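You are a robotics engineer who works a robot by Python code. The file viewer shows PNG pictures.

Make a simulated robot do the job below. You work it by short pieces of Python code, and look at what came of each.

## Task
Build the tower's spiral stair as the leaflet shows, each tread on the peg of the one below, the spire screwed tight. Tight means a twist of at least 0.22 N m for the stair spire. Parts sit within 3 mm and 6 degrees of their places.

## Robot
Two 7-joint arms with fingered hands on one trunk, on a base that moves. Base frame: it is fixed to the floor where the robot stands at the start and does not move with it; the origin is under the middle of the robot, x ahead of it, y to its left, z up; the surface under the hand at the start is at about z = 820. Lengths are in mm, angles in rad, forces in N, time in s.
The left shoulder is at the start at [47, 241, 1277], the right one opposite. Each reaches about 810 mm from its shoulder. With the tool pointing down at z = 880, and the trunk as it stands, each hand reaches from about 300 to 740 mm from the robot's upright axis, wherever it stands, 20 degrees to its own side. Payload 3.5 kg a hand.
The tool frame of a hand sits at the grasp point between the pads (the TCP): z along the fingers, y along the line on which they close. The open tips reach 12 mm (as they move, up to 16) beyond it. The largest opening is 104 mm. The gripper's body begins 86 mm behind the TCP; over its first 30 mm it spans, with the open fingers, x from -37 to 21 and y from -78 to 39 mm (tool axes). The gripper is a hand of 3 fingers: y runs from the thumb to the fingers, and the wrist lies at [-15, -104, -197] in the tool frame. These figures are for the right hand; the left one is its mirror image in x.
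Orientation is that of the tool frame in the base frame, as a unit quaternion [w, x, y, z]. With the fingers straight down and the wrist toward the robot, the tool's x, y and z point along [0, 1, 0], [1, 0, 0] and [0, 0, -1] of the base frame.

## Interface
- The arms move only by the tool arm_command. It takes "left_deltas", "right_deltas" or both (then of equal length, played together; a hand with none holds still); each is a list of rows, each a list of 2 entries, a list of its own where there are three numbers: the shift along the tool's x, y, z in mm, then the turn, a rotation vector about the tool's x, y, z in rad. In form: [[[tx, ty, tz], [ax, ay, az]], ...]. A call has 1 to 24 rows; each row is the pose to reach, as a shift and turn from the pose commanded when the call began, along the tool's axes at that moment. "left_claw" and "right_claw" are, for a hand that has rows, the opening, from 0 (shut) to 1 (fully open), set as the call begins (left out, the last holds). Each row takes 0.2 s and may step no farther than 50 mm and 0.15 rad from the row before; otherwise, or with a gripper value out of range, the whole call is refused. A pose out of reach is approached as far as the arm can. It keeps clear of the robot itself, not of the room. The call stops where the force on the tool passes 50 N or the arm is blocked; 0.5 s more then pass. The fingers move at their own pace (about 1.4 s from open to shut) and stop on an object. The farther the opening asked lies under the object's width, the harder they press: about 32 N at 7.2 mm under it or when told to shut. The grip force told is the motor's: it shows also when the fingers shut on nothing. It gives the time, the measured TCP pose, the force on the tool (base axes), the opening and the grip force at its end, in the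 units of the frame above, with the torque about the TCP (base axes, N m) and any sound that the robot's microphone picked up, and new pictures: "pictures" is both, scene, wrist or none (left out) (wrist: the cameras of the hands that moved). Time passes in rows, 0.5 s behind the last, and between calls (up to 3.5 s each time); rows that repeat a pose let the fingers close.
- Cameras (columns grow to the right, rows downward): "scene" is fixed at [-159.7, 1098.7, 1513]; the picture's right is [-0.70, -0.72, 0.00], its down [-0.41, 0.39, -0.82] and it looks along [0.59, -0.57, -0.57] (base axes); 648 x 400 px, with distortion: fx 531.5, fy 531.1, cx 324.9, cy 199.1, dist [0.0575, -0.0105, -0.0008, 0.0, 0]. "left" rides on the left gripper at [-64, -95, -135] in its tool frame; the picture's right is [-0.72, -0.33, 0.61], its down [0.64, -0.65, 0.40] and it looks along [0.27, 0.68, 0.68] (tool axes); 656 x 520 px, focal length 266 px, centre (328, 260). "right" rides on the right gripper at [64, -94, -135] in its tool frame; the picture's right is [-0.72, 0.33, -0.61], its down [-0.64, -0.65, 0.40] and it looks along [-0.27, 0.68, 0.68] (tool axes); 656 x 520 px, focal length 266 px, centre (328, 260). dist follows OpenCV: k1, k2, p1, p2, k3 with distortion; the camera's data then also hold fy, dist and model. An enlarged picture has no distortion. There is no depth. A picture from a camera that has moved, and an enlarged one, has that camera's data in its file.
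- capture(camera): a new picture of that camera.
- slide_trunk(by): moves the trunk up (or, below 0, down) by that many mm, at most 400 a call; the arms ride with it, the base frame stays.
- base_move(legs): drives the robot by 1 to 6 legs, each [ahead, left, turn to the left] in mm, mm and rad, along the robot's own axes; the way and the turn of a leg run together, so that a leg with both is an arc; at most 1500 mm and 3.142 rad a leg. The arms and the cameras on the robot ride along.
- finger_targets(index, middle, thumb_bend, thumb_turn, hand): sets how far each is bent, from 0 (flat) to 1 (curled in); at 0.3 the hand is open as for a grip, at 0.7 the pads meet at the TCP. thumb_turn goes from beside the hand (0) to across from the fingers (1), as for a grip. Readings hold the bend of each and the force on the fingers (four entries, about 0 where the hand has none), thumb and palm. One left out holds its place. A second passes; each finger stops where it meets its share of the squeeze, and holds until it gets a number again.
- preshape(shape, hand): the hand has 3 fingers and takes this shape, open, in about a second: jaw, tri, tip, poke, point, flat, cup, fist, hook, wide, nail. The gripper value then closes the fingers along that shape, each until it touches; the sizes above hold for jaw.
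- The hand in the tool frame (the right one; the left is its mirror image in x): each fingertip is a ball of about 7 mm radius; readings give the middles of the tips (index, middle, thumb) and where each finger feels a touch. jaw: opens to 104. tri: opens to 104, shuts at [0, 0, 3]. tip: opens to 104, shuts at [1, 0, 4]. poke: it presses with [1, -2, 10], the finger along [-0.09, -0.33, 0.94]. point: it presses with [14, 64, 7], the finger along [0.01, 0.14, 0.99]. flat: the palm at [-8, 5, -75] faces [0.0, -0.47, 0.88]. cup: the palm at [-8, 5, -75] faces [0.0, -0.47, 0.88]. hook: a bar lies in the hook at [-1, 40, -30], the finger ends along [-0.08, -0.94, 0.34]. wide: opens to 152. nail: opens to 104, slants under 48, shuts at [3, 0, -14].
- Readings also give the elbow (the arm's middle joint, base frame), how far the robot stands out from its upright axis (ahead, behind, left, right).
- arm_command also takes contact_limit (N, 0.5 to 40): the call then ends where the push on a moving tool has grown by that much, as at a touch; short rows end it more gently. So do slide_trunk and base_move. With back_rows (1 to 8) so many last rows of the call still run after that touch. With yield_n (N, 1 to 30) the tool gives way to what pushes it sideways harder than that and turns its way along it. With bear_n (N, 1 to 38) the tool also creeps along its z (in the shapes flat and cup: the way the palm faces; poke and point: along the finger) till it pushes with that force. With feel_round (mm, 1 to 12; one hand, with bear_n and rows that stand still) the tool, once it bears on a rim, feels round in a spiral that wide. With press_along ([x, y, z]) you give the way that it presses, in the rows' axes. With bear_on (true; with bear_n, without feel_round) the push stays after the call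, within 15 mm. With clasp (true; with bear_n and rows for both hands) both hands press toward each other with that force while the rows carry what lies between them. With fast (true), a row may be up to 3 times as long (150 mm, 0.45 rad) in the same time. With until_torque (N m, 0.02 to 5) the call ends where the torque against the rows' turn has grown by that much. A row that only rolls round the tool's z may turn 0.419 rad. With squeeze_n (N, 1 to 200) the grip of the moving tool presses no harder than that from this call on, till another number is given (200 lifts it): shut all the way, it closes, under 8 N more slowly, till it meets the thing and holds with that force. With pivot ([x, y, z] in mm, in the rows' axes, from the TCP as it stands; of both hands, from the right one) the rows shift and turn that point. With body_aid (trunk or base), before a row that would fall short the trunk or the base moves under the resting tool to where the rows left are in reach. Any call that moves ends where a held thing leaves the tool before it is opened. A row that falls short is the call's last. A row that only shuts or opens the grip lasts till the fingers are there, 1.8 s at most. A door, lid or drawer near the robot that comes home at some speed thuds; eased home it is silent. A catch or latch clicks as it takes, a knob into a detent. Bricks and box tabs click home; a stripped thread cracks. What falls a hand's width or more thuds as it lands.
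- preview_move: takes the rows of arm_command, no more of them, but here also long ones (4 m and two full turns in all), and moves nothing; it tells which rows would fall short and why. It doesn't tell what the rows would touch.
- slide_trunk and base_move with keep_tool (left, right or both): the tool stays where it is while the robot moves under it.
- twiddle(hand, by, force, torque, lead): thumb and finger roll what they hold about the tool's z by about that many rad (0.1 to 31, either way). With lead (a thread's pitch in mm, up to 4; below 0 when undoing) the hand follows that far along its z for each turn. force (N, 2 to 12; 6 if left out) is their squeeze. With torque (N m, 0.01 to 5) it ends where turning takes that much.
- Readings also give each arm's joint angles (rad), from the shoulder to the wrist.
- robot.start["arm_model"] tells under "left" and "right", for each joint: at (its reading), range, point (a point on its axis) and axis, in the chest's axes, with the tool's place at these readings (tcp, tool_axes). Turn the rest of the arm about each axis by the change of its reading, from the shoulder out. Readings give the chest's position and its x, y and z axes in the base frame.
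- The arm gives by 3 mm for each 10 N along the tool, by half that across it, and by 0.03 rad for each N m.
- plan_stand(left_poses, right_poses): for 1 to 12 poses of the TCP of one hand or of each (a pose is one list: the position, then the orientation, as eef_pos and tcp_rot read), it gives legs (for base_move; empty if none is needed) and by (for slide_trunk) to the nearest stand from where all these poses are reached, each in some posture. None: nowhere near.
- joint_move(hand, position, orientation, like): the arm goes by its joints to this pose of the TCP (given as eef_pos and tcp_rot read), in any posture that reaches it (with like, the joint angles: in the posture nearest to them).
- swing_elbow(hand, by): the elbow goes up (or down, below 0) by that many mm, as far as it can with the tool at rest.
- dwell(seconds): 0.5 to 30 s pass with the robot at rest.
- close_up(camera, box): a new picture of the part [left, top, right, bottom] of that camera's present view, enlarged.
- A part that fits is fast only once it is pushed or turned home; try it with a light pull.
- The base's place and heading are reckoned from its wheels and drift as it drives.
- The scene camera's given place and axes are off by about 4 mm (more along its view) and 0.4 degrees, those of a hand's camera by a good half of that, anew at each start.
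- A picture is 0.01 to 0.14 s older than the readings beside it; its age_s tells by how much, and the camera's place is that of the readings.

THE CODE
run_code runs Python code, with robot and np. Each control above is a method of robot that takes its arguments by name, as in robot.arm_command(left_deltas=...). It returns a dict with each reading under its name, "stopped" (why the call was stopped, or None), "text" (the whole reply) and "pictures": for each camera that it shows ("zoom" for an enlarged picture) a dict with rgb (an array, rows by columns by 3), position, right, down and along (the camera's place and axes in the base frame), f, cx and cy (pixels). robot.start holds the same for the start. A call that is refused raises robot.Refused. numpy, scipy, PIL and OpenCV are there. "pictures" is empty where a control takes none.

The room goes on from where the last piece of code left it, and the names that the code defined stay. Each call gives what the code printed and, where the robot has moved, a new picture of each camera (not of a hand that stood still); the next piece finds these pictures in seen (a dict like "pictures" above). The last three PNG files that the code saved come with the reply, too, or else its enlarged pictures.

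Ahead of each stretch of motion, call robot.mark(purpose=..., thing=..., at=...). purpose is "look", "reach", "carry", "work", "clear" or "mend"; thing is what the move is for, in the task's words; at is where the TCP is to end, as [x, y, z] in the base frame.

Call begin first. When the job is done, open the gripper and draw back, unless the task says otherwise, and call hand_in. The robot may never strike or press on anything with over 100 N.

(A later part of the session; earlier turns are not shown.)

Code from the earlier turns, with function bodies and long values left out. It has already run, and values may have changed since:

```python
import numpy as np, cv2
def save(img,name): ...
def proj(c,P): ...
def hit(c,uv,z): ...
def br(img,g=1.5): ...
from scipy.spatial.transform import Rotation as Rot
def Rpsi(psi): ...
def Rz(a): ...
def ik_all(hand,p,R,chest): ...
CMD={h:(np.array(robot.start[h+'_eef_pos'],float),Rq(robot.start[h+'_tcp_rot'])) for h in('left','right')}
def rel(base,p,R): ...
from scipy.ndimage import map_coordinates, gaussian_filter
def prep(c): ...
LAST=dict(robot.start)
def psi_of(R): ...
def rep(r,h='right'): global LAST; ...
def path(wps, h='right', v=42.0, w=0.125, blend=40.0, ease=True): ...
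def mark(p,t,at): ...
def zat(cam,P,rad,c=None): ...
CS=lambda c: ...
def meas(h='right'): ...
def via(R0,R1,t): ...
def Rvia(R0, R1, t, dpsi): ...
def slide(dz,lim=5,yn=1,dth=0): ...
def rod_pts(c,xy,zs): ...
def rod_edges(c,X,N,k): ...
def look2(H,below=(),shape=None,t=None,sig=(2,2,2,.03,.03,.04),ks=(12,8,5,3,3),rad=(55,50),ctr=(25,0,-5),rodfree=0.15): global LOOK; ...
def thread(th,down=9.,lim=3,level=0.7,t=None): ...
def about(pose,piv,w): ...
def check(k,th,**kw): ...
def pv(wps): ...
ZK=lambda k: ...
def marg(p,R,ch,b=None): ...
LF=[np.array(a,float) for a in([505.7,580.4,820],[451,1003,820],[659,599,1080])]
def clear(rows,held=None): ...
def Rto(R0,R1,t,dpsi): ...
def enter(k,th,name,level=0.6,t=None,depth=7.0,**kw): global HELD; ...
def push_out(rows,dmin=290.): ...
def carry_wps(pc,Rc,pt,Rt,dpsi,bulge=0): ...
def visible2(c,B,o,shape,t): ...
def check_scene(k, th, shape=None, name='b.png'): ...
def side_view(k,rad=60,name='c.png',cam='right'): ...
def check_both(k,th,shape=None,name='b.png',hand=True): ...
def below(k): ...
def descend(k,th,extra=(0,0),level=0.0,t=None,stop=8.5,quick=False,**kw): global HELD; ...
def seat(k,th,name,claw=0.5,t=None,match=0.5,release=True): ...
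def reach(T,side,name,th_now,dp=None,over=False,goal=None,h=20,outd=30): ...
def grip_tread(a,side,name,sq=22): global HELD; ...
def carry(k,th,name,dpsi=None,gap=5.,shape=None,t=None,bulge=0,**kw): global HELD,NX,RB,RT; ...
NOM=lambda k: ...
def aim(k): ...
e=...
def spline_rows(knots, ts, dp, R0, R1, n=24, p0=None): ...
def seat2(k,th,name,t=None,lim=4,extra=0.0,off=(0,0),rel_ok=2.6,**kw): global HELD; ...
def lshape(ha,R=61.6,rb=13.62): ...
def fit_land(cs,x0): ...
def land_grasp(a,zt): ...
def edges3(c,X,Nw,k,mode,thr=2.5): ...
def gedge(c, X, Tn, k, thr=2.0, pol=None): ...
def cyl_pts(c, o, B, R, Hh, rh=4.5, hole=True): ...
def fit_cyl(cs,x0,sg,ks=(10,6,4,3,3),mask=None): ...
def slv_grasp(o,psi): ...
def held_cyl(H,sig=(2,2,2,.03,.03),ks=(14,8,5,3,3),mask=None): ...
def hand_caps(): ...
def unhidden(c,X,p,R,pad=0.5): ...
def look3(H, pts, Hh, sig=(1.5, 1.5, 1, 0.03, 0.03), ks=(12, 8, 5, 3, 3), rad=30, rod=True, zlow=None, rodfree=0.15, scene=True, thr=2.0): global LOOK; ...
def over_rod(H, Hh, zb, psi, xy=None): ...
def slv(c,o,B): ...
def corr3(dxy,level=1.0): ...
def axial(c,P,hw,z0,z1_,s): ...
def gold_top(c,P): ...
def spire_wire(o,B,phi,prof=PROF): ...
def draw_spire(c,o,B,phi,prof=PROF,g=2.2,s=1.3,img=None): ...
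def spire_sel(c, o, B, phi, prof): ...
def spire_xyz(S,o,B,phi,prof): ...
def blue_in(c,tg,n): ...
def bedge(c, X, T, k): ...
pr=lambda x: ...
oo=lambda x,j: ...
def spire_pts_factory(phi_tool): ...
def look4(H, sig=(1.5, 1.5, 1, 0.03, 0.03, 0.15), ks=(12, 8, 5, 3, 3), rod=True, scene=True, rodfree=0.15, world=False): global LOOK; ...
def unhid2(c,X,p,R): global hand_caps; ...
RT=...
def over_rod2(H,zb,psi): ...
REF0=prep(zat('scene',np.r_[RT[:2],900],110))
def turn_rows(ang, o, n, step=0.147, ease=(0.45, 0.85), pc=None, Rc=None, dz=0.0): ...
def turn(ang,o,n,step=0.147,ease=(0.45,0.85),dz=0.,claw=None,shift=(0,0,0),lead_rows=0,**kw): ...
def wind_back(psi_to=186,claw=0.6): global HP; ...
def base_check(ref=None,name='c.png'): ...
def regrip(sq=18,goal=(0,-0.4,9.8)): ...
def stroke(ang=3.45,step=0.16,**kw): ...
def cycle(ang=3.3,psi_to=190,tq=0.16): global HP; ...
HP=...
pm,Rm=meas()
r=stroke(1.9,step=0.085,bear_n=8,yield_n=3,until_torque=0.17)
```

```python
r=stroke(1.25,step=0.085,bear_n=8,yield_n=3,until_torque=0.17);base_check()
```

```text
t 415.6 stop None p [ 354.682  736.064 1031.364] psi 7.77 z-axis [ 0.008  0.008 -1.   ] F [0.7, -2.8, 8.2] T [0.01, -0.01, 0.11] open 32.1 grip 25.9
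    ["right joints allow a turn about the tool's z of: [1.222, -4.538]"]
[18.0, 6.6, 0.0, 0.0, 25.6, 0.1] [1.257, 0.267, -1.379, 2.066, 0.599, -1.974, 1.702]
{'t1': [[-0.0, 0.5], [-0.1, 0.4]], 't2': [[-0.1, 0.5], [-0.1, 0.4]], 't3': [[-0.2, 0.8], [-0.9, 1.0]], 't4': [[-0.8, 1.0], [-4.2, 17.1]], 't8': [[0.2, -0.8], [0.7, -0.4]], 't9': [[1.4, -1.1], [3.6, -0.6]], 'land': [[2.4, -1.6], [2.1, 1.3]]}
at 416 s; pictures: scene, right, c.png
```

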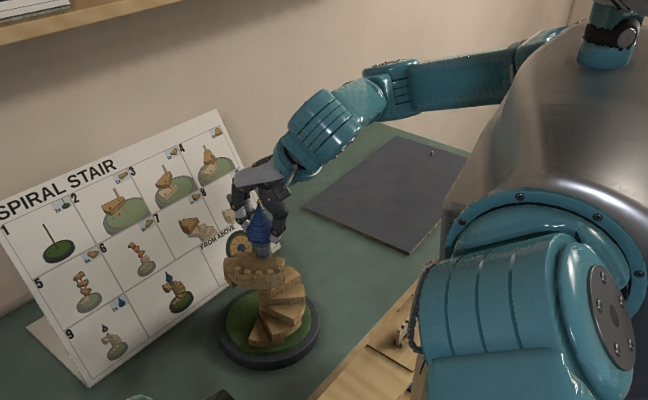

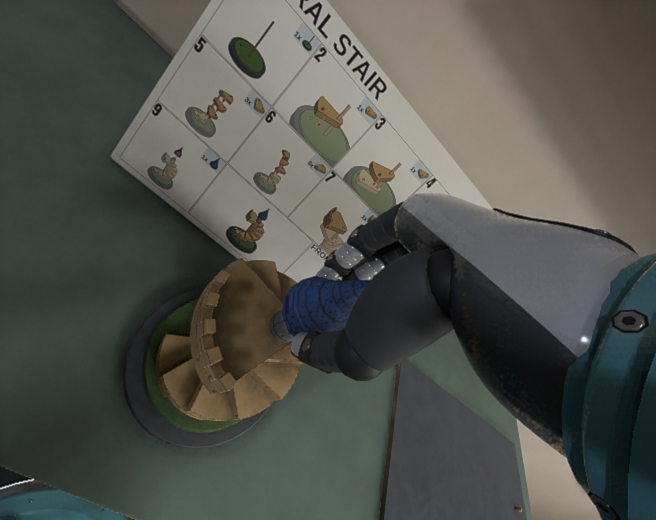

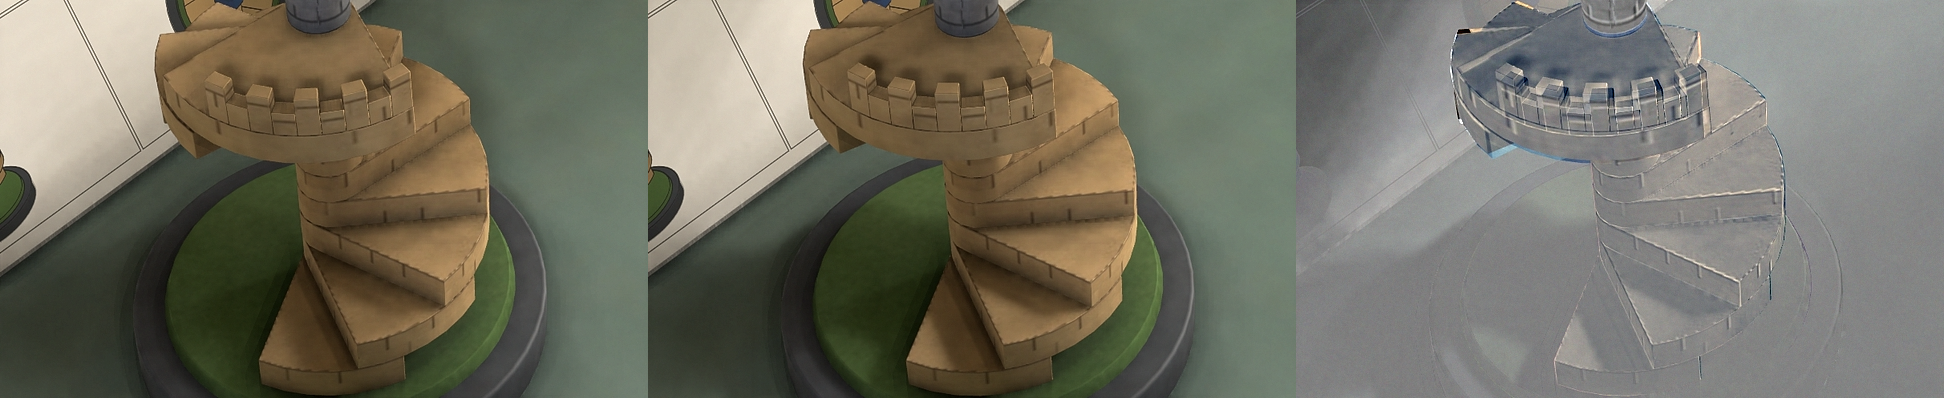

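```python
ZK0=ZK
def land_heading(name='b.png'):
    c=CS(prep(zat('scene',np.r_[RT[:2]+25*e(125),992],62)));s=7.
    # unroll the outer face of the landing: heading across, height down
    A=np.radians(np.arange(60,190,0.1));Z=np.arange(1010,955,-1/s);aa,zz=np.meshgrid(A,Z)
    P=np.c_[RT[0]+61.5*np.cos(aa.ravel()),RT[1]+61.5*np.sin(aa.ravel()),zz.ravel()];uv=proj(c,P).reshape(len(Z),len(A),2).astype(np.float32)
    return cv2.remap(br(c['rgb'],1.6),uv[...,0],uv[...,1],cv2.INTER_CUBIC)
def unroll(c,a0=60,a1=190,z1=1010,z0=955,s=7.,R=61.5):
    A=np.radians(np.arange(a0,a1,0.1));Z=np.arange(z1,z0,-1/s);aa,zz=np.meshgrid(A,Z)
    P=np.c_[RT[0]+R*np.cos(aa.ravel()),RT[1]+R*np.sin(aa.ravel()),zz.ravel()];uv=proj(c,P).reshape(len(Z),len(A),2).astype(np.float32)
    im=cv2.remap(br(c['rgb'],1.6),uv[...,0],uv[...,1],cv2.INTER_CUBIC)
    for a in range(a0,a1,5): cv2.line(im,((a-a0)*10,0),((a-a0)*10,12),(255,255,0));cv2.putText(im,str(a%360),((a-a0)*10+2,24),0,.38,(255,255,0))
    return im
now=CS(prep(zat('scene',np.r_[RT[:2]+25*e(125),992],62)));ims=[unroll(CS(REF0)),unroll(now)]
for im in ims:
    for a in(124.9-49.5,124.9+49.5): cv2.line(im,(int((a-60)*10),100),(int((a-60)*10),330),(0,255,255))
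save(np.vstack(ims),'b.png')
```

```text
at 416 s; pictures: b.png
```

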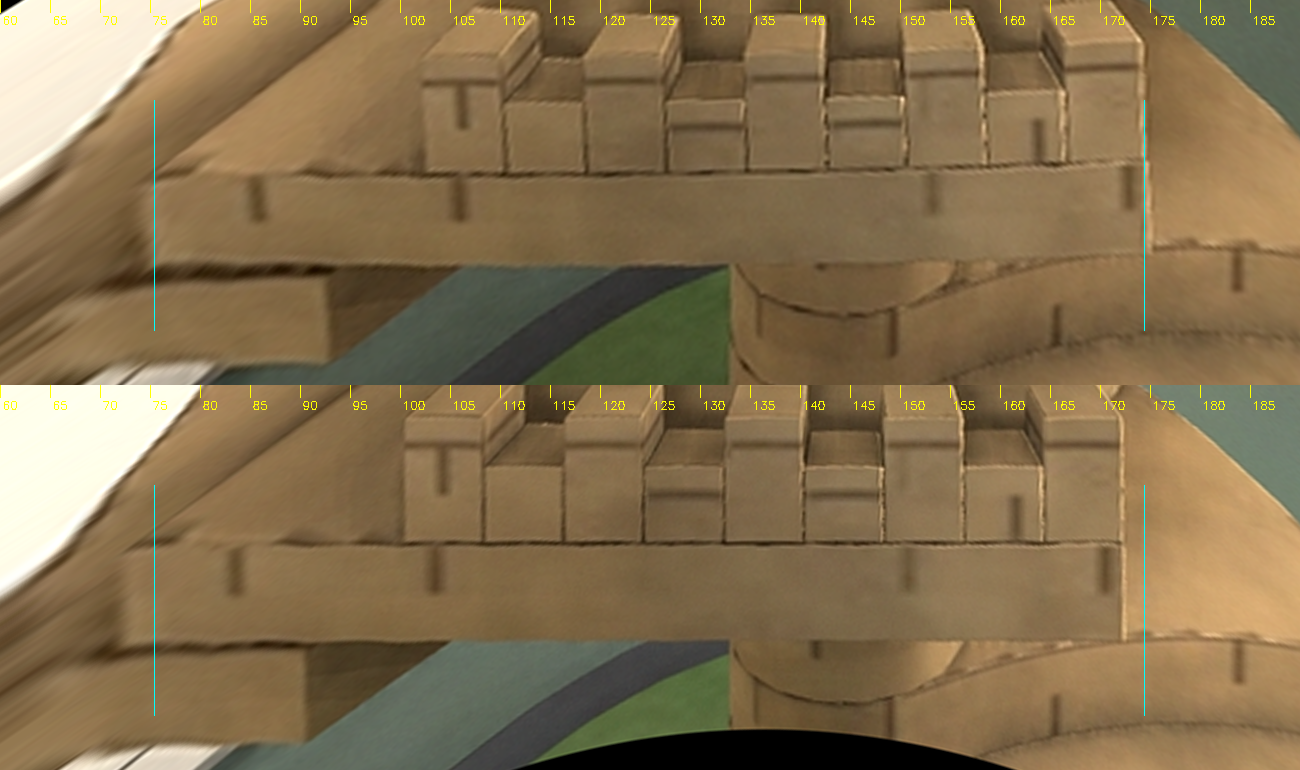

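```python
for a in(0.3,0.5,0.7,0.9,1.1):
    n=int(a/0.06)+1
    print(a,robot.preview_move(right_deltas=[[[0,0,0],[0,0,float(v)]] for v in np.linspace(0,a,n+1)[1:]])['text'][:230])
print(LAST['right_elbow'])
```

```text
0.3 every row is in reach
right fingertips at the last pose, as now bent (base frame): [[377.0, 739.0, 1024.0], [371.0, 722.0, 1025.0], [328.0, 740.0, 1026.0]]
0.5 every row is in reach
right fingertips at the last pose, as now bent (base frame): [[377.0, 734.0, 1024.0], [368.0, 719.0, 1025.0], [329.0, 745.0, 1026.0]]
0.7 every row is in reach
right fingertips at the last pose, as now bent (base frame): [[376.0, 729.0, 1024.0], [364.0, 716.0, 1025.0], [331.0, 750.0, 1026.0]]
0.9 every row is in reach
right fingertips at the last pose, as now bent (base frame): [[374.0, 725.0, 1024.0], [359.0, 714.0, 1025.0], [334.0, 754.0, 1026.0]]
1.1 every row is in reach
right fingertips at the last pose, as now bent (base frame): [[371.0, 721.0, 1024.0], [355.0, 713.0, 1025.0], [338.0, 757.0, 1026.0]]
[355.6, 453.4, 1168.8]
at 416 s; pictures: scene
```

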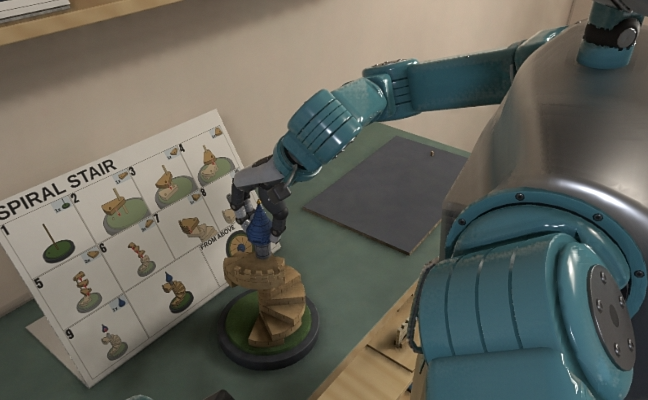

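```python
r=stroke(0.7,step=0.06,bear_n=12,until_torque=0.2)
print(r['text'][r['text'].find('right_eef_pos'):][:900]);base_check()
now=CS(prep(zat('scene',np.r_[RT[:2]+25*e(125),992],62)));im=unroll(now)
for a in(124.9-49.5,124.9+49.5): cv2.line(im,(int((a-60)*10),100),(int((a-60)*10),330),(0,255,255))
save(im,'b.png')
```

```text
t 418.7 stop None p [ 354.001  736.831 1030.657] psi -31.92 z-axis [ 0.012  0.003 -1.   ] F [-3.7, -1.6, 12.8] T [0.02, -0.02, 0.16] open 31.9 grip 25.9
    ["right joints allow a turn about the tool's z of: [0.524, -2.094]"]
[17.5, 6.2, 0.1, 0.1, 24.9, 0.1] [1.578, 0.065, -1.667, 1.77, 1.121, -2.037, 2.532]
right_eef_pos: [353.0, 736.4, 1031.2]
right_tcp_rot: [0.002, 0.874, 0.485, 0.006]
right_wrist_force: [-3.7, -1.6, 12.8]
right_ft_torque: [0.02, -0.02, 0.16]
right_opening: 31.9
right_gripper_force: 25.9
right_shape: jaw
right_bend: [0.58, 0.59, 0.58, 1.0]
right_finger forces: [17.5, 6.2, 0.1, 0.1, 24.9, 0.1]
right_fingertips: [[6.2, 23.3, 3.6], [-11.0, 22.4, 3.2], [-2.1, -25.8, 2.2]]
right_touch: [[6.2, 18.7, 4.5], [-8.0, 17.9, 2.8], [-0.9, -21.2, 1.1]]
right_joint angles: [1.578, 0.065, -1.667, 1.77, 1.121, -2.037, 2.532]
right_elbow: [355.6, 518.3, 1254.2]
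right joints allow a turn about the tool's z of: [0.524, -2.094]
trunk travel left (down, up): [-374.0, 380.0]
robot x, y, heading: [-49.9, 624.4, 0.331]
stands out: [461.0, 240.0, 573.0, 301.0]
chest position: [-24.1, 631.8, 1277.5]
chest axes: [[0.9422, 0.3265, -0.0756], [-0.3274, 0.9449, 0.0], [0.0715, 0.0247, 0.9971]]
{'t1': [[0.1, 0.6], [-0.1, 0.5]], 't2': [[-0.1, 0.8], [-0.2, 0.7]], 't3': [[-0.1, 1.2], [-1.3, 1.3]], 't4': [[-1.2, 1.3], [-4.6, 19.8]], 't8': [[0.1, -2.2], [-6.5, 3.2]], 't9': [[1.3, -1.2], [4.2, -0.5]], 'land': [[1.5, -1.1], [2.9, 1.8]]}
at 419 s; pictures: scene, right, c.png, b.png
```

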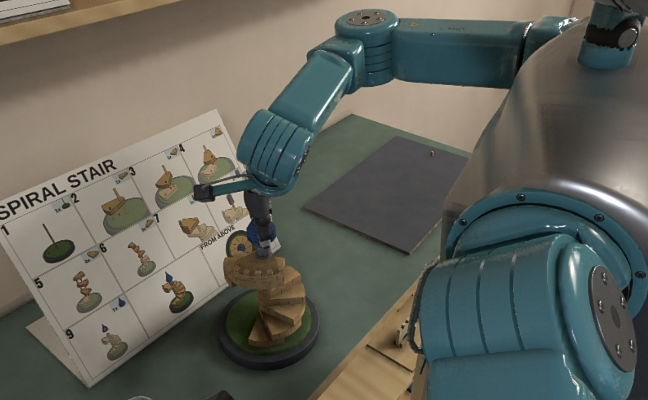

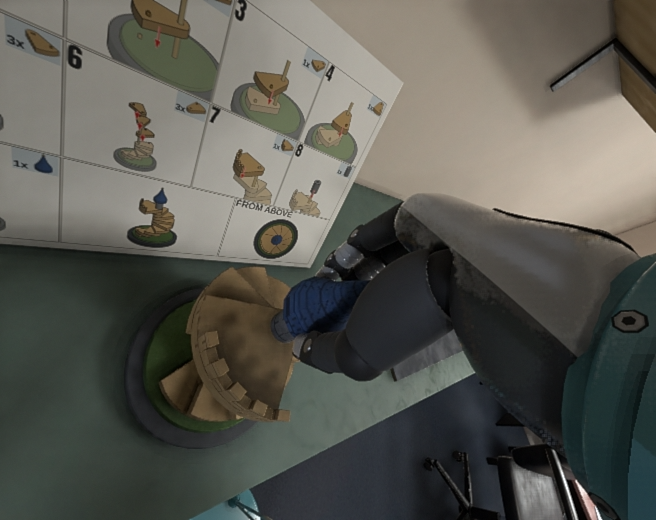

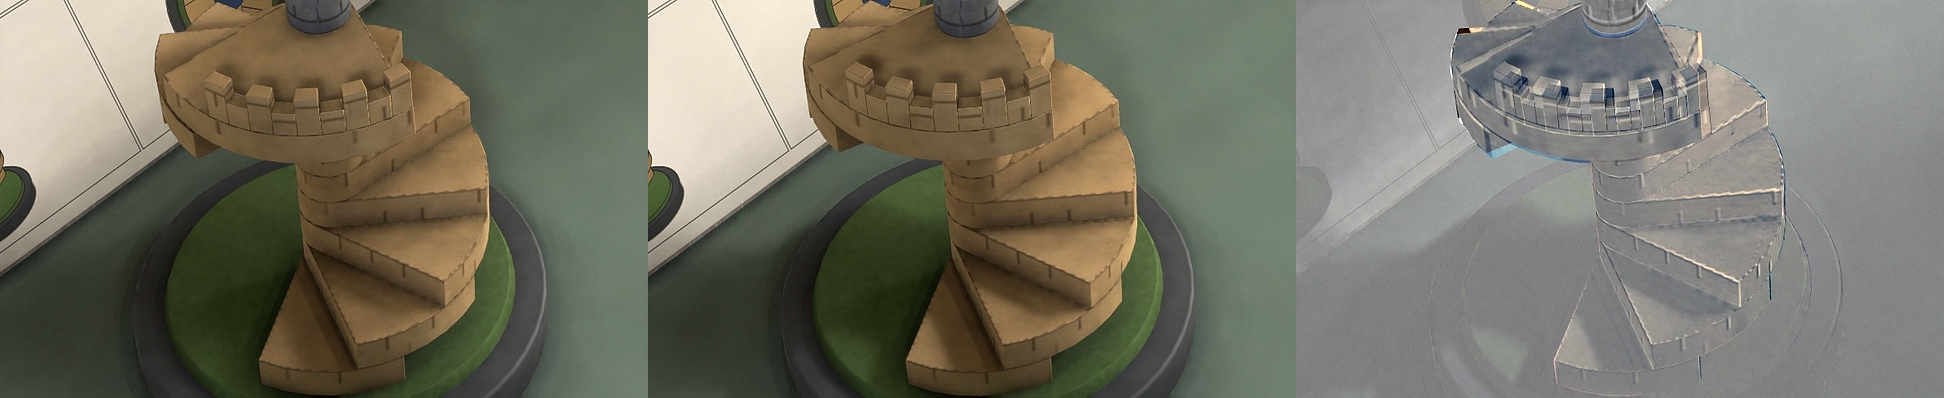

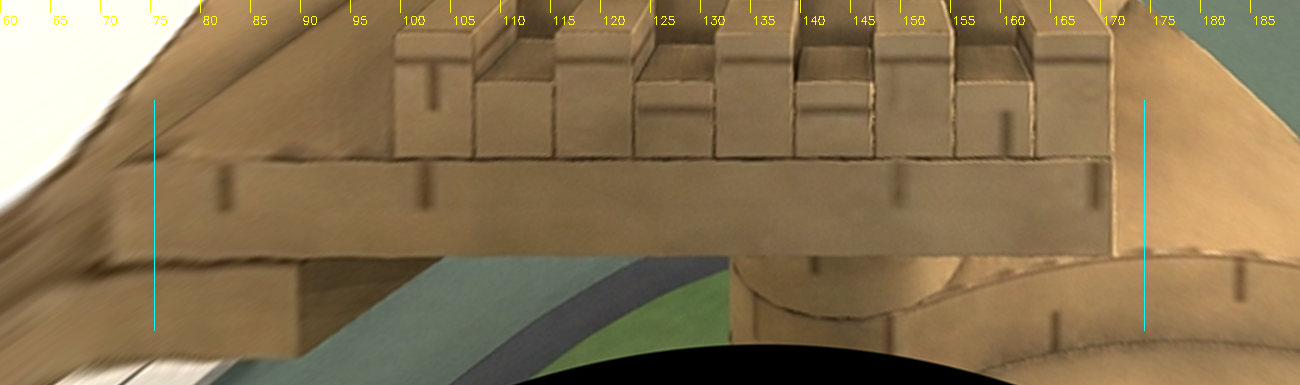

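```python
def land_twist(save_=True):
    now=CS(prep(zat('scene',np.r_[RT[:2]+25*e(125),992],62)));im=unroll(now)
    a=im[60:150,380:1080].astype(np.float32).mean(2);ref=LREF[60:150,380:1080].astype(np.float32).mean(2)
    hp=lambda v:v-gaussian_filter(v,(0,12));pa,pb=hp(a)[45:].mean(0),hp(ref)[45:].mean(0)
    sh=np.arange(-60,61);cc=[np.dot(np.roll(pa,-s_)[60:-60],pb[60:-60]) for s_ in sh];d=sh[int(np.argmax(cc))]/10
    print('landing off nominal %.1f'%(d-3.2))
    if save_:
        for a_ in(124.9-49.5,124.9+49.5): cv2.line(im,(int((a_-60)*10),100),(int((a_-60)*10),330),(0,255,255))
        save(im,'b.png')
    return d-3.2
LREF=unroll(now)
mark('mend','stair',meas()[0])
angs=np.r_[np.linspace(0,0.11,5)[1:],np.linspace(0.11,0.16,21)[1:]]
r=robot.arm_command(right_deltas=[[[0,0,0],[0,0,-float(a)]] for a in angs]);rep(r,'right');print(r['right_fingertips']);land_twist();base_check()
```

```text
t 423.5 stop None p [ 354.938  736.478 1029.338] psi -24.07 z-axis [ 0.009  0.004 -1.   ] F [-2.2, -4.0, 11.0] T [-0.02, -0.02, -0.16] open 31.8 grip 25.4
    ["right joints allow a turn about the tool's z of: [0.698, -1.92]"]
[[6.0, 23.9, 3.9], [-11.1, 21.1, 3.1], [-1.0, -24.7, 1.8]]
landing off nominal -2.8
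{'t1': [[0.0, 0.6], [-0.0, 0.4]], 't2': [[-0.0, 0.7], [-0.2, 0.7]], 't3': [[-0.1, 1.1], [-1.1, 1.3]], 't4': [[-1.1, 1.2], [-4.6, 19.4]], 't8': [[0.1, -1.9], [-6.8, 3.5]], 't9': [[1.2, -1.0], [4.1, -0.6]], 'land': [[2.7, -1.8], [3.2, 1.2]]}
at 424 s; pictures: scene, right, b.png, c.png
```

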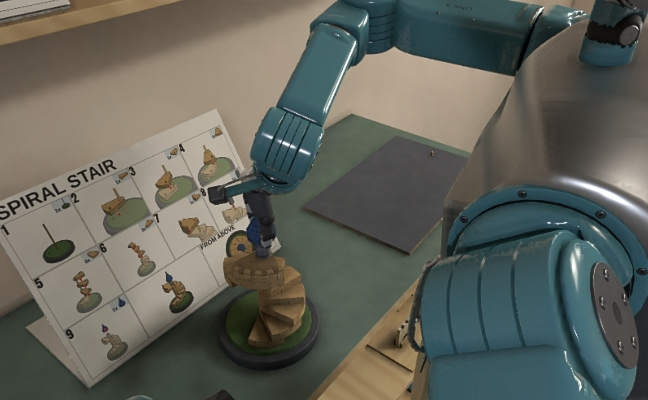

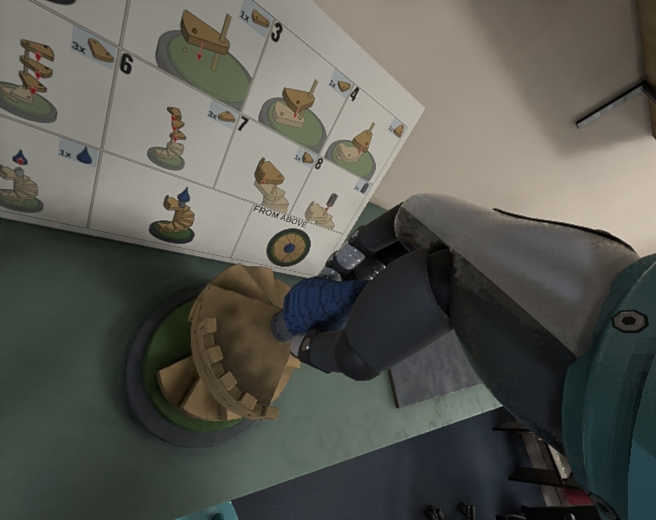

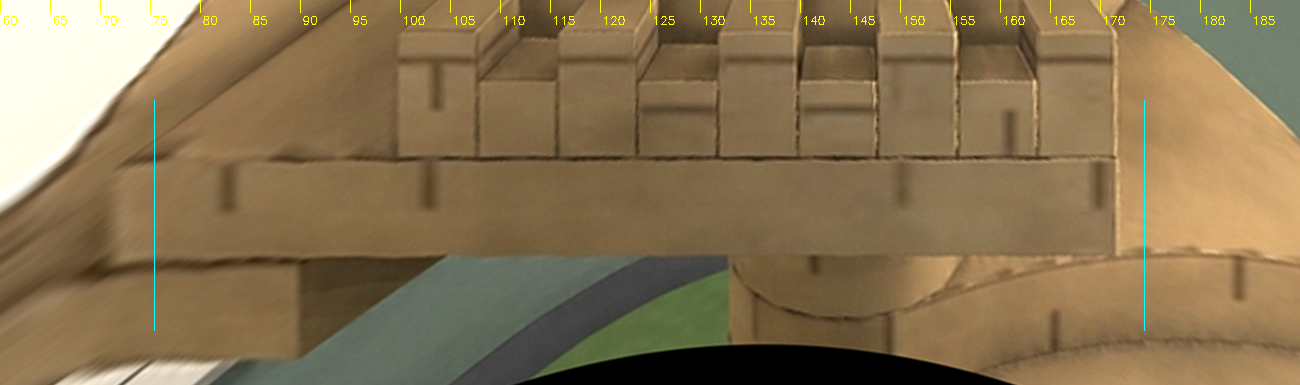

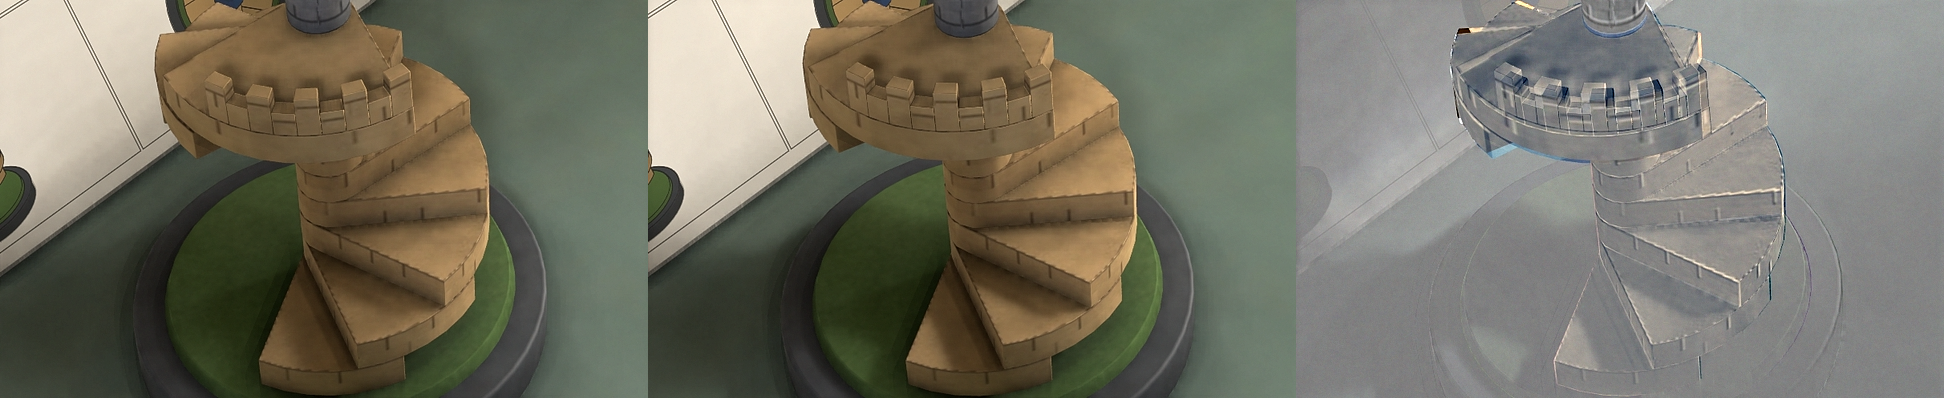

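```python
r=robot.arm_command(right_deltas=[[[0,0,0],[0,0,-float(a)]] for a in np.linspace(0,0.075,25)[1:]]);rep(r,'right');print(r['right_fingertips']);land_twist()
```

```text
t 428.6 stop None p [ 354.644  737.372 1030.652] psi -19.12 z-axis [ 0.008 -0.001 -1.   ] F [-2.8, -2.5, 10.7] T [-0.07, -0.04, -0.08] open 31.3 grip 26.4
    ["right joints allow a turn about the tool's z of: [0.873, -1.745]"]
[[6.0, 23.9, 3.9], [-11.2, 22.5, 3.6], [-1.0, -24.7, 1.8]]
landing off nominal -2.6
at 429 s; pictures: scene, right, b.png
```

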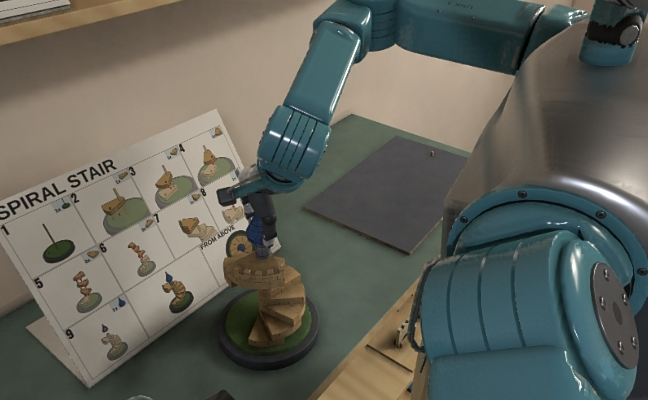

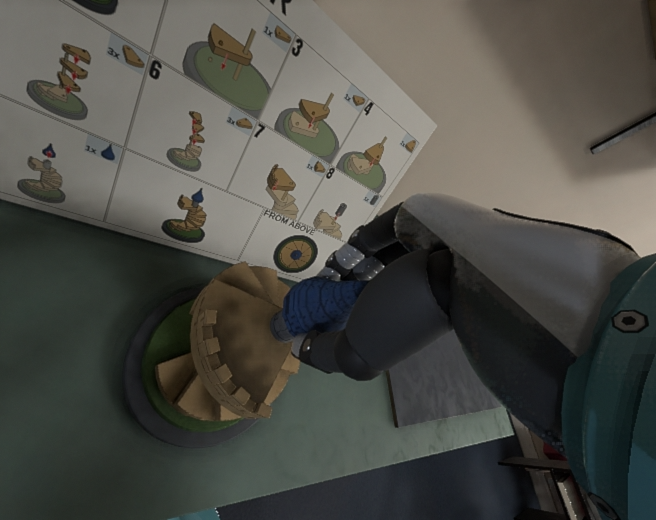

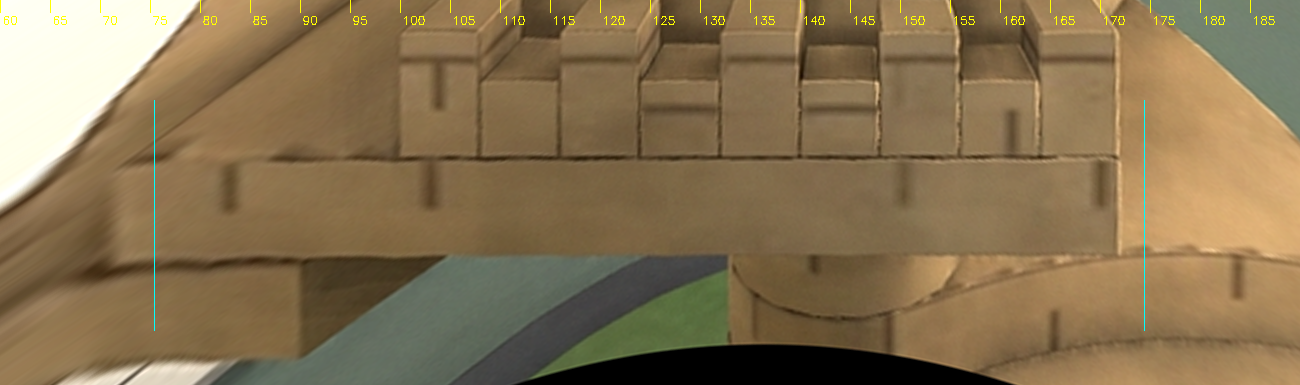

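```python
pl,Rl=meas('left');print(pl,psi_of(Rl),LF)
cl=robot.capture(camera='left')['pictures']['left'];cs=robot.capture(camera='scene')['pictures']['scene']
for uv in((137,397),(220,395)): print(uv,[np.round(hit(CS(cs),uv,z)) for z in(820,870,920)])
ch=(np.array(LAST['chest position']),np.array(LAST['chest axes']).T)
TIPL=np.array([-14,63,0.])
def left_pose(head,r,z,lean,dpsi=0):
    R=Rot.from_rotvec(np.radians(lean)*np.r_[e(head+90),0]).as_matrix()@Rpsi(head-90+dpsi)
    return np.r_[RT[:2]+r*e(head),z]-R@TIPL,R
for lean in(30,40,50,60):
  for dps in(-10,0,10):
    p,R=left_pose(92,56,997,lean,dps);o=ik_all('left',p,R,ch)
    if o is None: print(lean,dps,None);continue
    Q_,mm,El=o;i=mm[0].argmax();print(lean,dps,'z',np.round(R[:,2],2),'marg %.2f'%mm[0,i],np.round(Q_[0,i],2),'elbow',np.round(El[i]),'wrist',np.round(p+R@[15,-104,-197]),'cam',np.round(p+R@[-64,-95,-135]))
print(LAST['left_joint angles'])
save(br(cl['rgb'],1.3),'c.png')
```

```text
[ 119.7 1102.3 1050.6] 19.124451176407625 [array([505.7, 580.4, 820. ]), array([ 451., 1003.,  820.]), array([ 659.,  599., 1080.])]
(137, 397) [array([389., 959., 820.]), array([350., 969., 870.]), array([310., 979., 920.])]
(220, 395) [array([306., 869., 820.]), array([273., 886., 870.]), array([239., 902., 920.])]
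30 -10 z [ 0.02 -0.5  -0.87] marg 0.30 [ 0.14 -0.07 -0.04  2.21  0.62 -1.67 -0.  ] elbow [-31. 860. 980.] wrist [ 187.  935. 1139.] cam [ 186.  836. 1125.]
30 0 z [ 0.02 -0.5  -0.87] marg 0.24 [ 0.13 -0.08 -0.12  2.28  0.46 -1.7   0.2 ] elbow [-32. 853. 980.] wrist [ 180.  910. 1153.] cam [ 193.  811. 1139.]
30 10 z [ 0.02 -0.5  -0.87] marg 0.19 [ 0.14 -0.1  -0.22  2.32  0.3  -1.76  0.4 ] elbow [-27. 847. 981.] wrist [ 179.  885. 1168.] cam [ 205.  789. 1152.]
40 -10 z [ 0.02 -0.64 -0.77] marg 0.38 [ 0.11 -0.   -0.    2.13  0.83 -1.55  0.04] elbow [-47. 878. 978.] wrist [ 186.  958. 1111.] cam [ 185.  857. 1114.]
40 0 z [ 0.02 -0.64 -0.77] marg 0.30 [ 0.1  -0.07 -0.03  2.22  0.66 -1.63  0.22] elbow [-43. 857. 978.] wrist [ 179.  936. 1129.] cam [ 192.  836. 1133.]
40 10 z [ 0.02 -0.64 -0.77] marg 0.24 [ 0.11 -0.08 -0.11  2.28  0.51 -1.69  0.44] elbow [-38. 853. 979.] wrist [ 178.  913. 1148.] cam [ 204.  816. 1150.]
50 -10 z [ 0.03 -0.77 -0.64] marg 0.47 [ 0.08  0.12 -0.03  2.04  1.07 -1.37  0.07] elbow [-67. 909. 979.] wrist [ 186.  975. 1080.] cam [ 184.  876. 1100.]
50 0 z [ 0.03 -0.77 -0.64] marg 0.37 [ 0.07  0.    0.    2.14  0.87 -1.51  0.25] elbow [-58. 875. 977.] wrist [ 179.  956. 1101.] cam [ 191.  858. 1122.]
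50 10 z [ 0.03 -0.77 -0.64] marg 0.30 [ 0.08 -0.07 -0.03  2.21  0.7  -1.62  0.45] elbow [-48. 857. 978.] wrist [ 177.  937. 1124.] cam [ 203.  842. 1143.]
60 -10 z [ 0.03 -0.87 -0.5 ] marg 0.57 [ 0.06  0.23 -0.09  1.94  1.3  -1.2   0.05] elbow [-83. 935. 983.] wrist [ 185.  986. 1046.] cam [ 184.  893. 1083.]
60 0 z [ 0.03 -0.87 -0.5 ] marg 0.47 [ 0.04  0.12 -0.03  2.05  1.1  -1.34  0.28] elbow [-78. 904. 978.] wrist [ 178.  972. 1070.] cam [ 190.  879. 1108.]
60 10 z [ 0.03 -0.87 -0.5 ] marg 0.38 [ 0.06  0.    0.01  2.14  0.91 -1.5   0.48] elbow [-63. 873. 976.] wrist [ 176.  957. 1096.] cam [ 202.  866. 1131.]
[-0.567, 0.96, 0.81, 2.492, 1.047, -1.396, 0.419]
at 429 s; pictures: c.png
```

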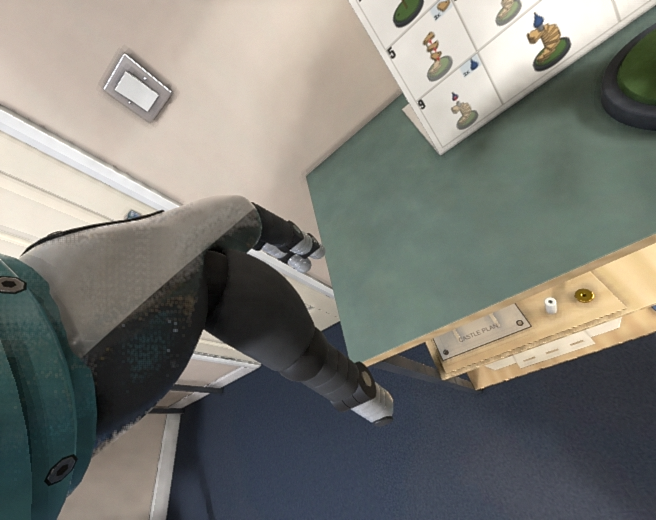

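```python
r=robot.capture(camera='scene');sc=r['pictures']['scene']
r2=robot.capture(camera='right')
r3=robot.capture(camera='left')
from PIL import Image
Image.fromarray(np.hstack([np.pad(sc['rgb'],((0,120),(0,0),(0,0))),r2['pictures']['right']['rgb']])).save('a.png')
Image.fromarray(r3['pictures']['left']['rgb']).save('c.png')
land_twist()
print(LAST['text'])
```

```text
landing off nominal -2.6
clock: 428.6
left_eef_pos: [119.7, 1102.3, 1050.6]
left_tcp_rot: [0.001, 0.58, 0.815, 0.0]
left_wrist_force: [0.1, -0.9, 0.2]
left_ft_torque: [0.0, -0.02, -0.01]
left_opening: 103.7
left_gripper_force: 0.0
left_shape: jaw
left_bend: [0.3, 0.3, 0.3, 0.97]
left_finger forces: [0.0, 0.0, 0.1, 0.1, 0.0, 0.0]
left_fingertips: [[-5.9, 58.0, 2.9], [10.7, 59.0, 4.4], [-0.6, -58.4, 1.9]]
left_joint angles: [-0.567, 0.96, 0.81, 2.492, 1.047, -1.396, 0.419]
left_elbow: [-241.7, 1084.6, 1142.5]
right_eef_pos: [353.3, 736.3, 1031.1]
right_tcp_rot: [0.003, 0.814, 0.58, 0.003]
right_wrist_force: [-2.8, -2.5, 10.7]
right_ft_torque: [-0.07, -0.04, -0.08]
right_opening: 31.3
right_gripper_force: 26.4
right_shape: jaw
right_bend: [0.58, 0.59, 0.58, 1.0]
right_finger forces: [17.1, 9.6, 0.0, 0.1, 24.9, 0.1]
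right_fingertips: [[6.0, 23.9, 3.9], [-11.2, 22.5, 3.6], [-1.0, -24.7, 1.8]]
right_touch: [[4.9, 19.0, 3.8], [-8.0, 17.0, 4.0], [-0.6, -21.9, 2.3]]
right_joint angles: [1.768, 0.084, -1.855, 1.871, 1.19, -1.78, 2.45]
right_elbow: [359.6, 512.7, 1306.5]
right joints allow a turn about the tool's z of: [0.873, -1.745]
trunk travel left (down, up): [-374.0, 380.0]
robot x, y, heading: [-49.9, 624.4, 0.331]
stands out: [466.0, 240.0, 573.0, 304.0]
chest position: [-24.6, 631.8, 1279.8]
chest axes: [[0.9422, 0.3266, -0.0746], [-0.3275, 0.9449, 0.0001], [0.0705, 0.0243, 0.9972]]
at 429 s; pictures: a.png, c.png, b.png
```

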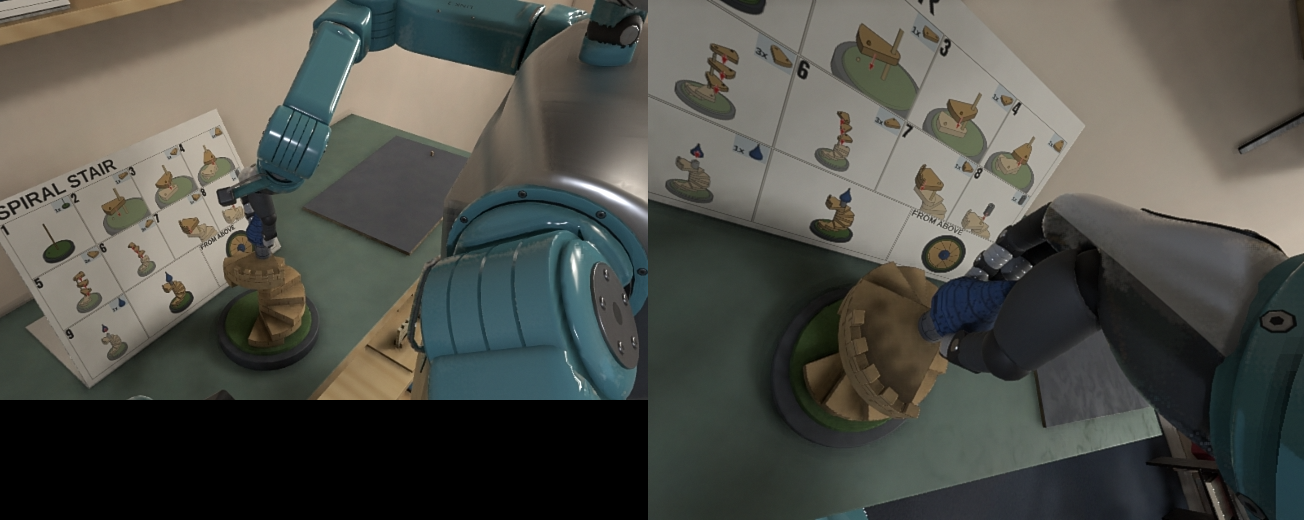

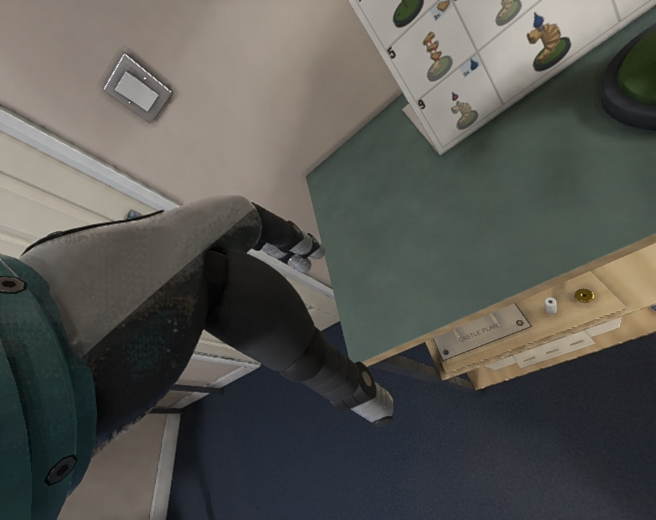

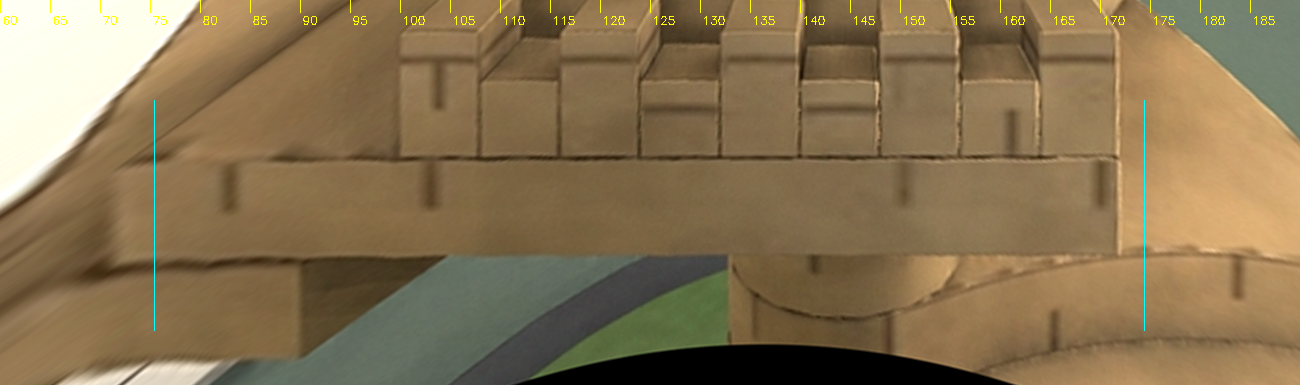

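```python
CMD['left']=meas('left')
def unrolled_rows(ang,n0=3,dz=-7.,m=None):
    m=m or int(np.ceil(ang/0.33+1.6));w=np.ones(m);w[[0,-1]]=0.4;w[[1,-2]]=0.8
    return [[[0,0,dz*t],[0,0,0]] for t in(0.45,0.85,1.)]+[[[0,0,dz],[0,0,-float(ang*t)]] for t in np.cumsum(w)/w.sum()]
for lean,dpsi in((55,-5),(60,-5),(50,-5),(55,0),(55,-10)):
    pL,RL=left_pose(92,55.5,997,lean,dpsi)
    pre=pL+10*e(10).tolist()[0]*np.array([1,0,0])-RL[:,2]*22 if False else pL+np.r_[9*e(8),0]-RL[:,2]*24
    rowsL=path([(pre-RL[:,2]*60+[0,0,0],via(CMD['left'][1],RL,0.9)),(pre,RL)],h='left',v=42,w=0.12)
    dL=[rel(CMD['left'],p,R) for p,R in rowsL]
    ang=np.radians(162+19)
    dR=unrolled_rows(ang,m=len(dL)-3)
    t=robot.preview_move(left_deltas=dL,right_deltas=dR)['text']
    t2=robot.preview_move(left_deltas=dL+[rel(CMD['left'],pL,RL)],right_deltas=dR+dR[-1:])['text']
    print(lean,dpsi,len(dL),pL.round(1),pre.round(1),'\n  ',t,'\n  ',t2, np.max(np.abs(np.diff([a[1][2] for a in dR]))))
```

```text
55 -5 11 [289.7 801.3 981.1] [297.9 822.2 994.8] 
   every row is in reach
left fingertips at the last pose, as now bent (base frame): [[356.0, 815.0, 1001.0], [358.0, 824.0, 987.0], [240.0, 821.0, 989.0]]
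right fingertips at the last pose, as now bent (base frame): [[329.0, 740.0, 1029.0], [335.0, 755.0, 1029.0], [377.0, 731.0, 1031.0]] 
   every row is in reach
left fingertips at the last pose, as now bent (base frame): [[348.0, 794.0, 987.0], [350.0, 803.0, 973.0], [232.0, 800.0, 975.0]]
right fingertips at the last pose, as now bent (base frame): [[329.0, 740.0, 1029.0], [335.0, 755.0, 1029.0], [377.0, 731.0, 1031.0]] 0.49360092907964637
60 -5 11 [289.7 799.8 980.2] [297.9 821.9 992.2] 
   every row is in reach
left fingertips at the last pose, as now bent (base frame): [[356.0, 816.0, 999.0], [358.0, 823.0, 984.0], [240.0, 821.0, 986.0]]
right fingertips at the last pose, as now bent (base frame): [[329.0, 740.0, 1029.0], [335.0, 755.0, 1029.0], [377.0, 731.0, 1031.0]] 
   every row is in reach
left fingertips at the last pose, as now bent (base frame): [[348.0, 794.0, 987.0], [350.0, 801.0, 972.0], [232.0, 799.0, 974.0]]
right fingertips at the last pose, as now bent (base frame): [[329.0, 740.0, 1029.0], [335.0, 755.0, 1029.0], [377.0, 731.0, 1031.0]] 0.49360092907964637
50 -5 10 [289.6 802.6 982.1] [297.9 822.2 997.5] 
   every row is in reach
left fingertips at the last pose, as now bent (base frame): [[356.0, 815.0, 1003.0], [358.0, 825.0, 990.0], [240.0, 822.0, 991.0]]
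right fingertips at the last pose, as now bent (base frame): [[329.0, 740.0, 1029.0], [335.0, 755.0, 1029.0], [377.0, 731.0, 1031.0]] 
   every row is in reach
left fingertips at the last pose, as now bent (base frame): [[348.0, 795.0, 988.0], [350.0, 805.0, 974.0], [232.0, 802.0, 976.0]]
right fingertips at the last pose, as now bent (base frame): [[329.0, 740.0, 1029.0], [335.0, 755.0, 1029.0], [377.0, 731.0, 1031.0]] 0.5850085085388401
55 0 11 [288.3 798.1 985.5] [296.5 819.  999.3] 
   every row is in reach
left fingertips at the last pose, as now bent (base frame): [[355.0, 815.0, 1002.0], [356.0, 824.0, 987.0], [238.0, 815.0, 997.0]]
right fingertips at the last pose, as now bent (base frame): [[329.0, 740.0, 1029.0], [335.0, 755.0, 1029.0], [377.0, 731.0, 1031.0]] 
   every row is in reach
left fingertips at the last pose, as now bent (base frame): [[347.0, 794.0, 988.0], [348.0, 803.0, 973.0], [230.0, 794.0, 984.0]]
right fingertips at the last pose, as now bent (base frame): [[329.0, 740.0, 1029.0], [335.0, 755.0, 1029.0], [377.0, 731.0, 1031.0]] 0.49360092907964637
55 -10 11 [291.5 804.4 976.7] [299.7 825.3 990.5] 
   every row is in reach
left fingertips at the last pose, as now bent (base frame): [[357.0, 815.0, 1001.0], [361.0, 824.0, 987.0], [242.0, 827.0, 980.0]]
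right fingertips at the last pose, as now bent (base frame): [[329.0, 740.0, 1029.0], [335.0, 755.0, 1029.0], [377.0, 731.0, 1031.0]] 
   every row is in reach
left fingertips at the last pose, as now bent (base frame): [[349.0, 795.0, 987.0], [352.0, 803.0, 973.0], [234.0, 807.0, 966.0]]
right fingertips at the last pose, as now bent (base frame): [[329.0, 740.0, 1029.0], [335.0, 755.0, 1029.0], [377.0, 731.0, 1031.0]] 0.49360092907964637
at 429 s; pictures: scene
```

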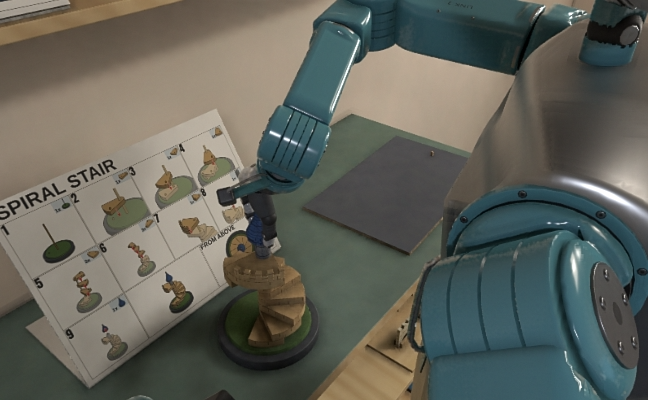

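```python
pL,RL=left_pose(92,55.5,997,55,-5)
mark('reach','landing (to steady it while the spire is tightened)',pL)
r=robot.preshape(shape='point',hand='left');rep(r,'left');print(r['left_fingertips'],r['left_bend'],r['left_finger forces']);print(r['right_wrist_force'],r['right_ft_torque'],r['right_eef_pos'])
```

```text
t 430.2 stop None p [ 119.8 1102.3 1050.6] psi 19.12 z-axis [ 0.002 -0.001 -1.   ] F [0.8, 0.1, -0.8] T [0.0, 0.01, 0.0] open 0.0 grip 0.1
[[-13.9, 65.2, -0.8], [8.9, -7.9, -52.6], [-19.0, 32.9, -26.9]] [0.27, 0.97, 1.0, 0.62] [0.1, 0.0, 0.1, 0.0, 0.0, 0.0]
[-3.2, -2.3, 10.0] [-0.04, 0.01, -0.03] [353.4, 736.5, 1031.0]
at 430 s; pictures: scene, left
```

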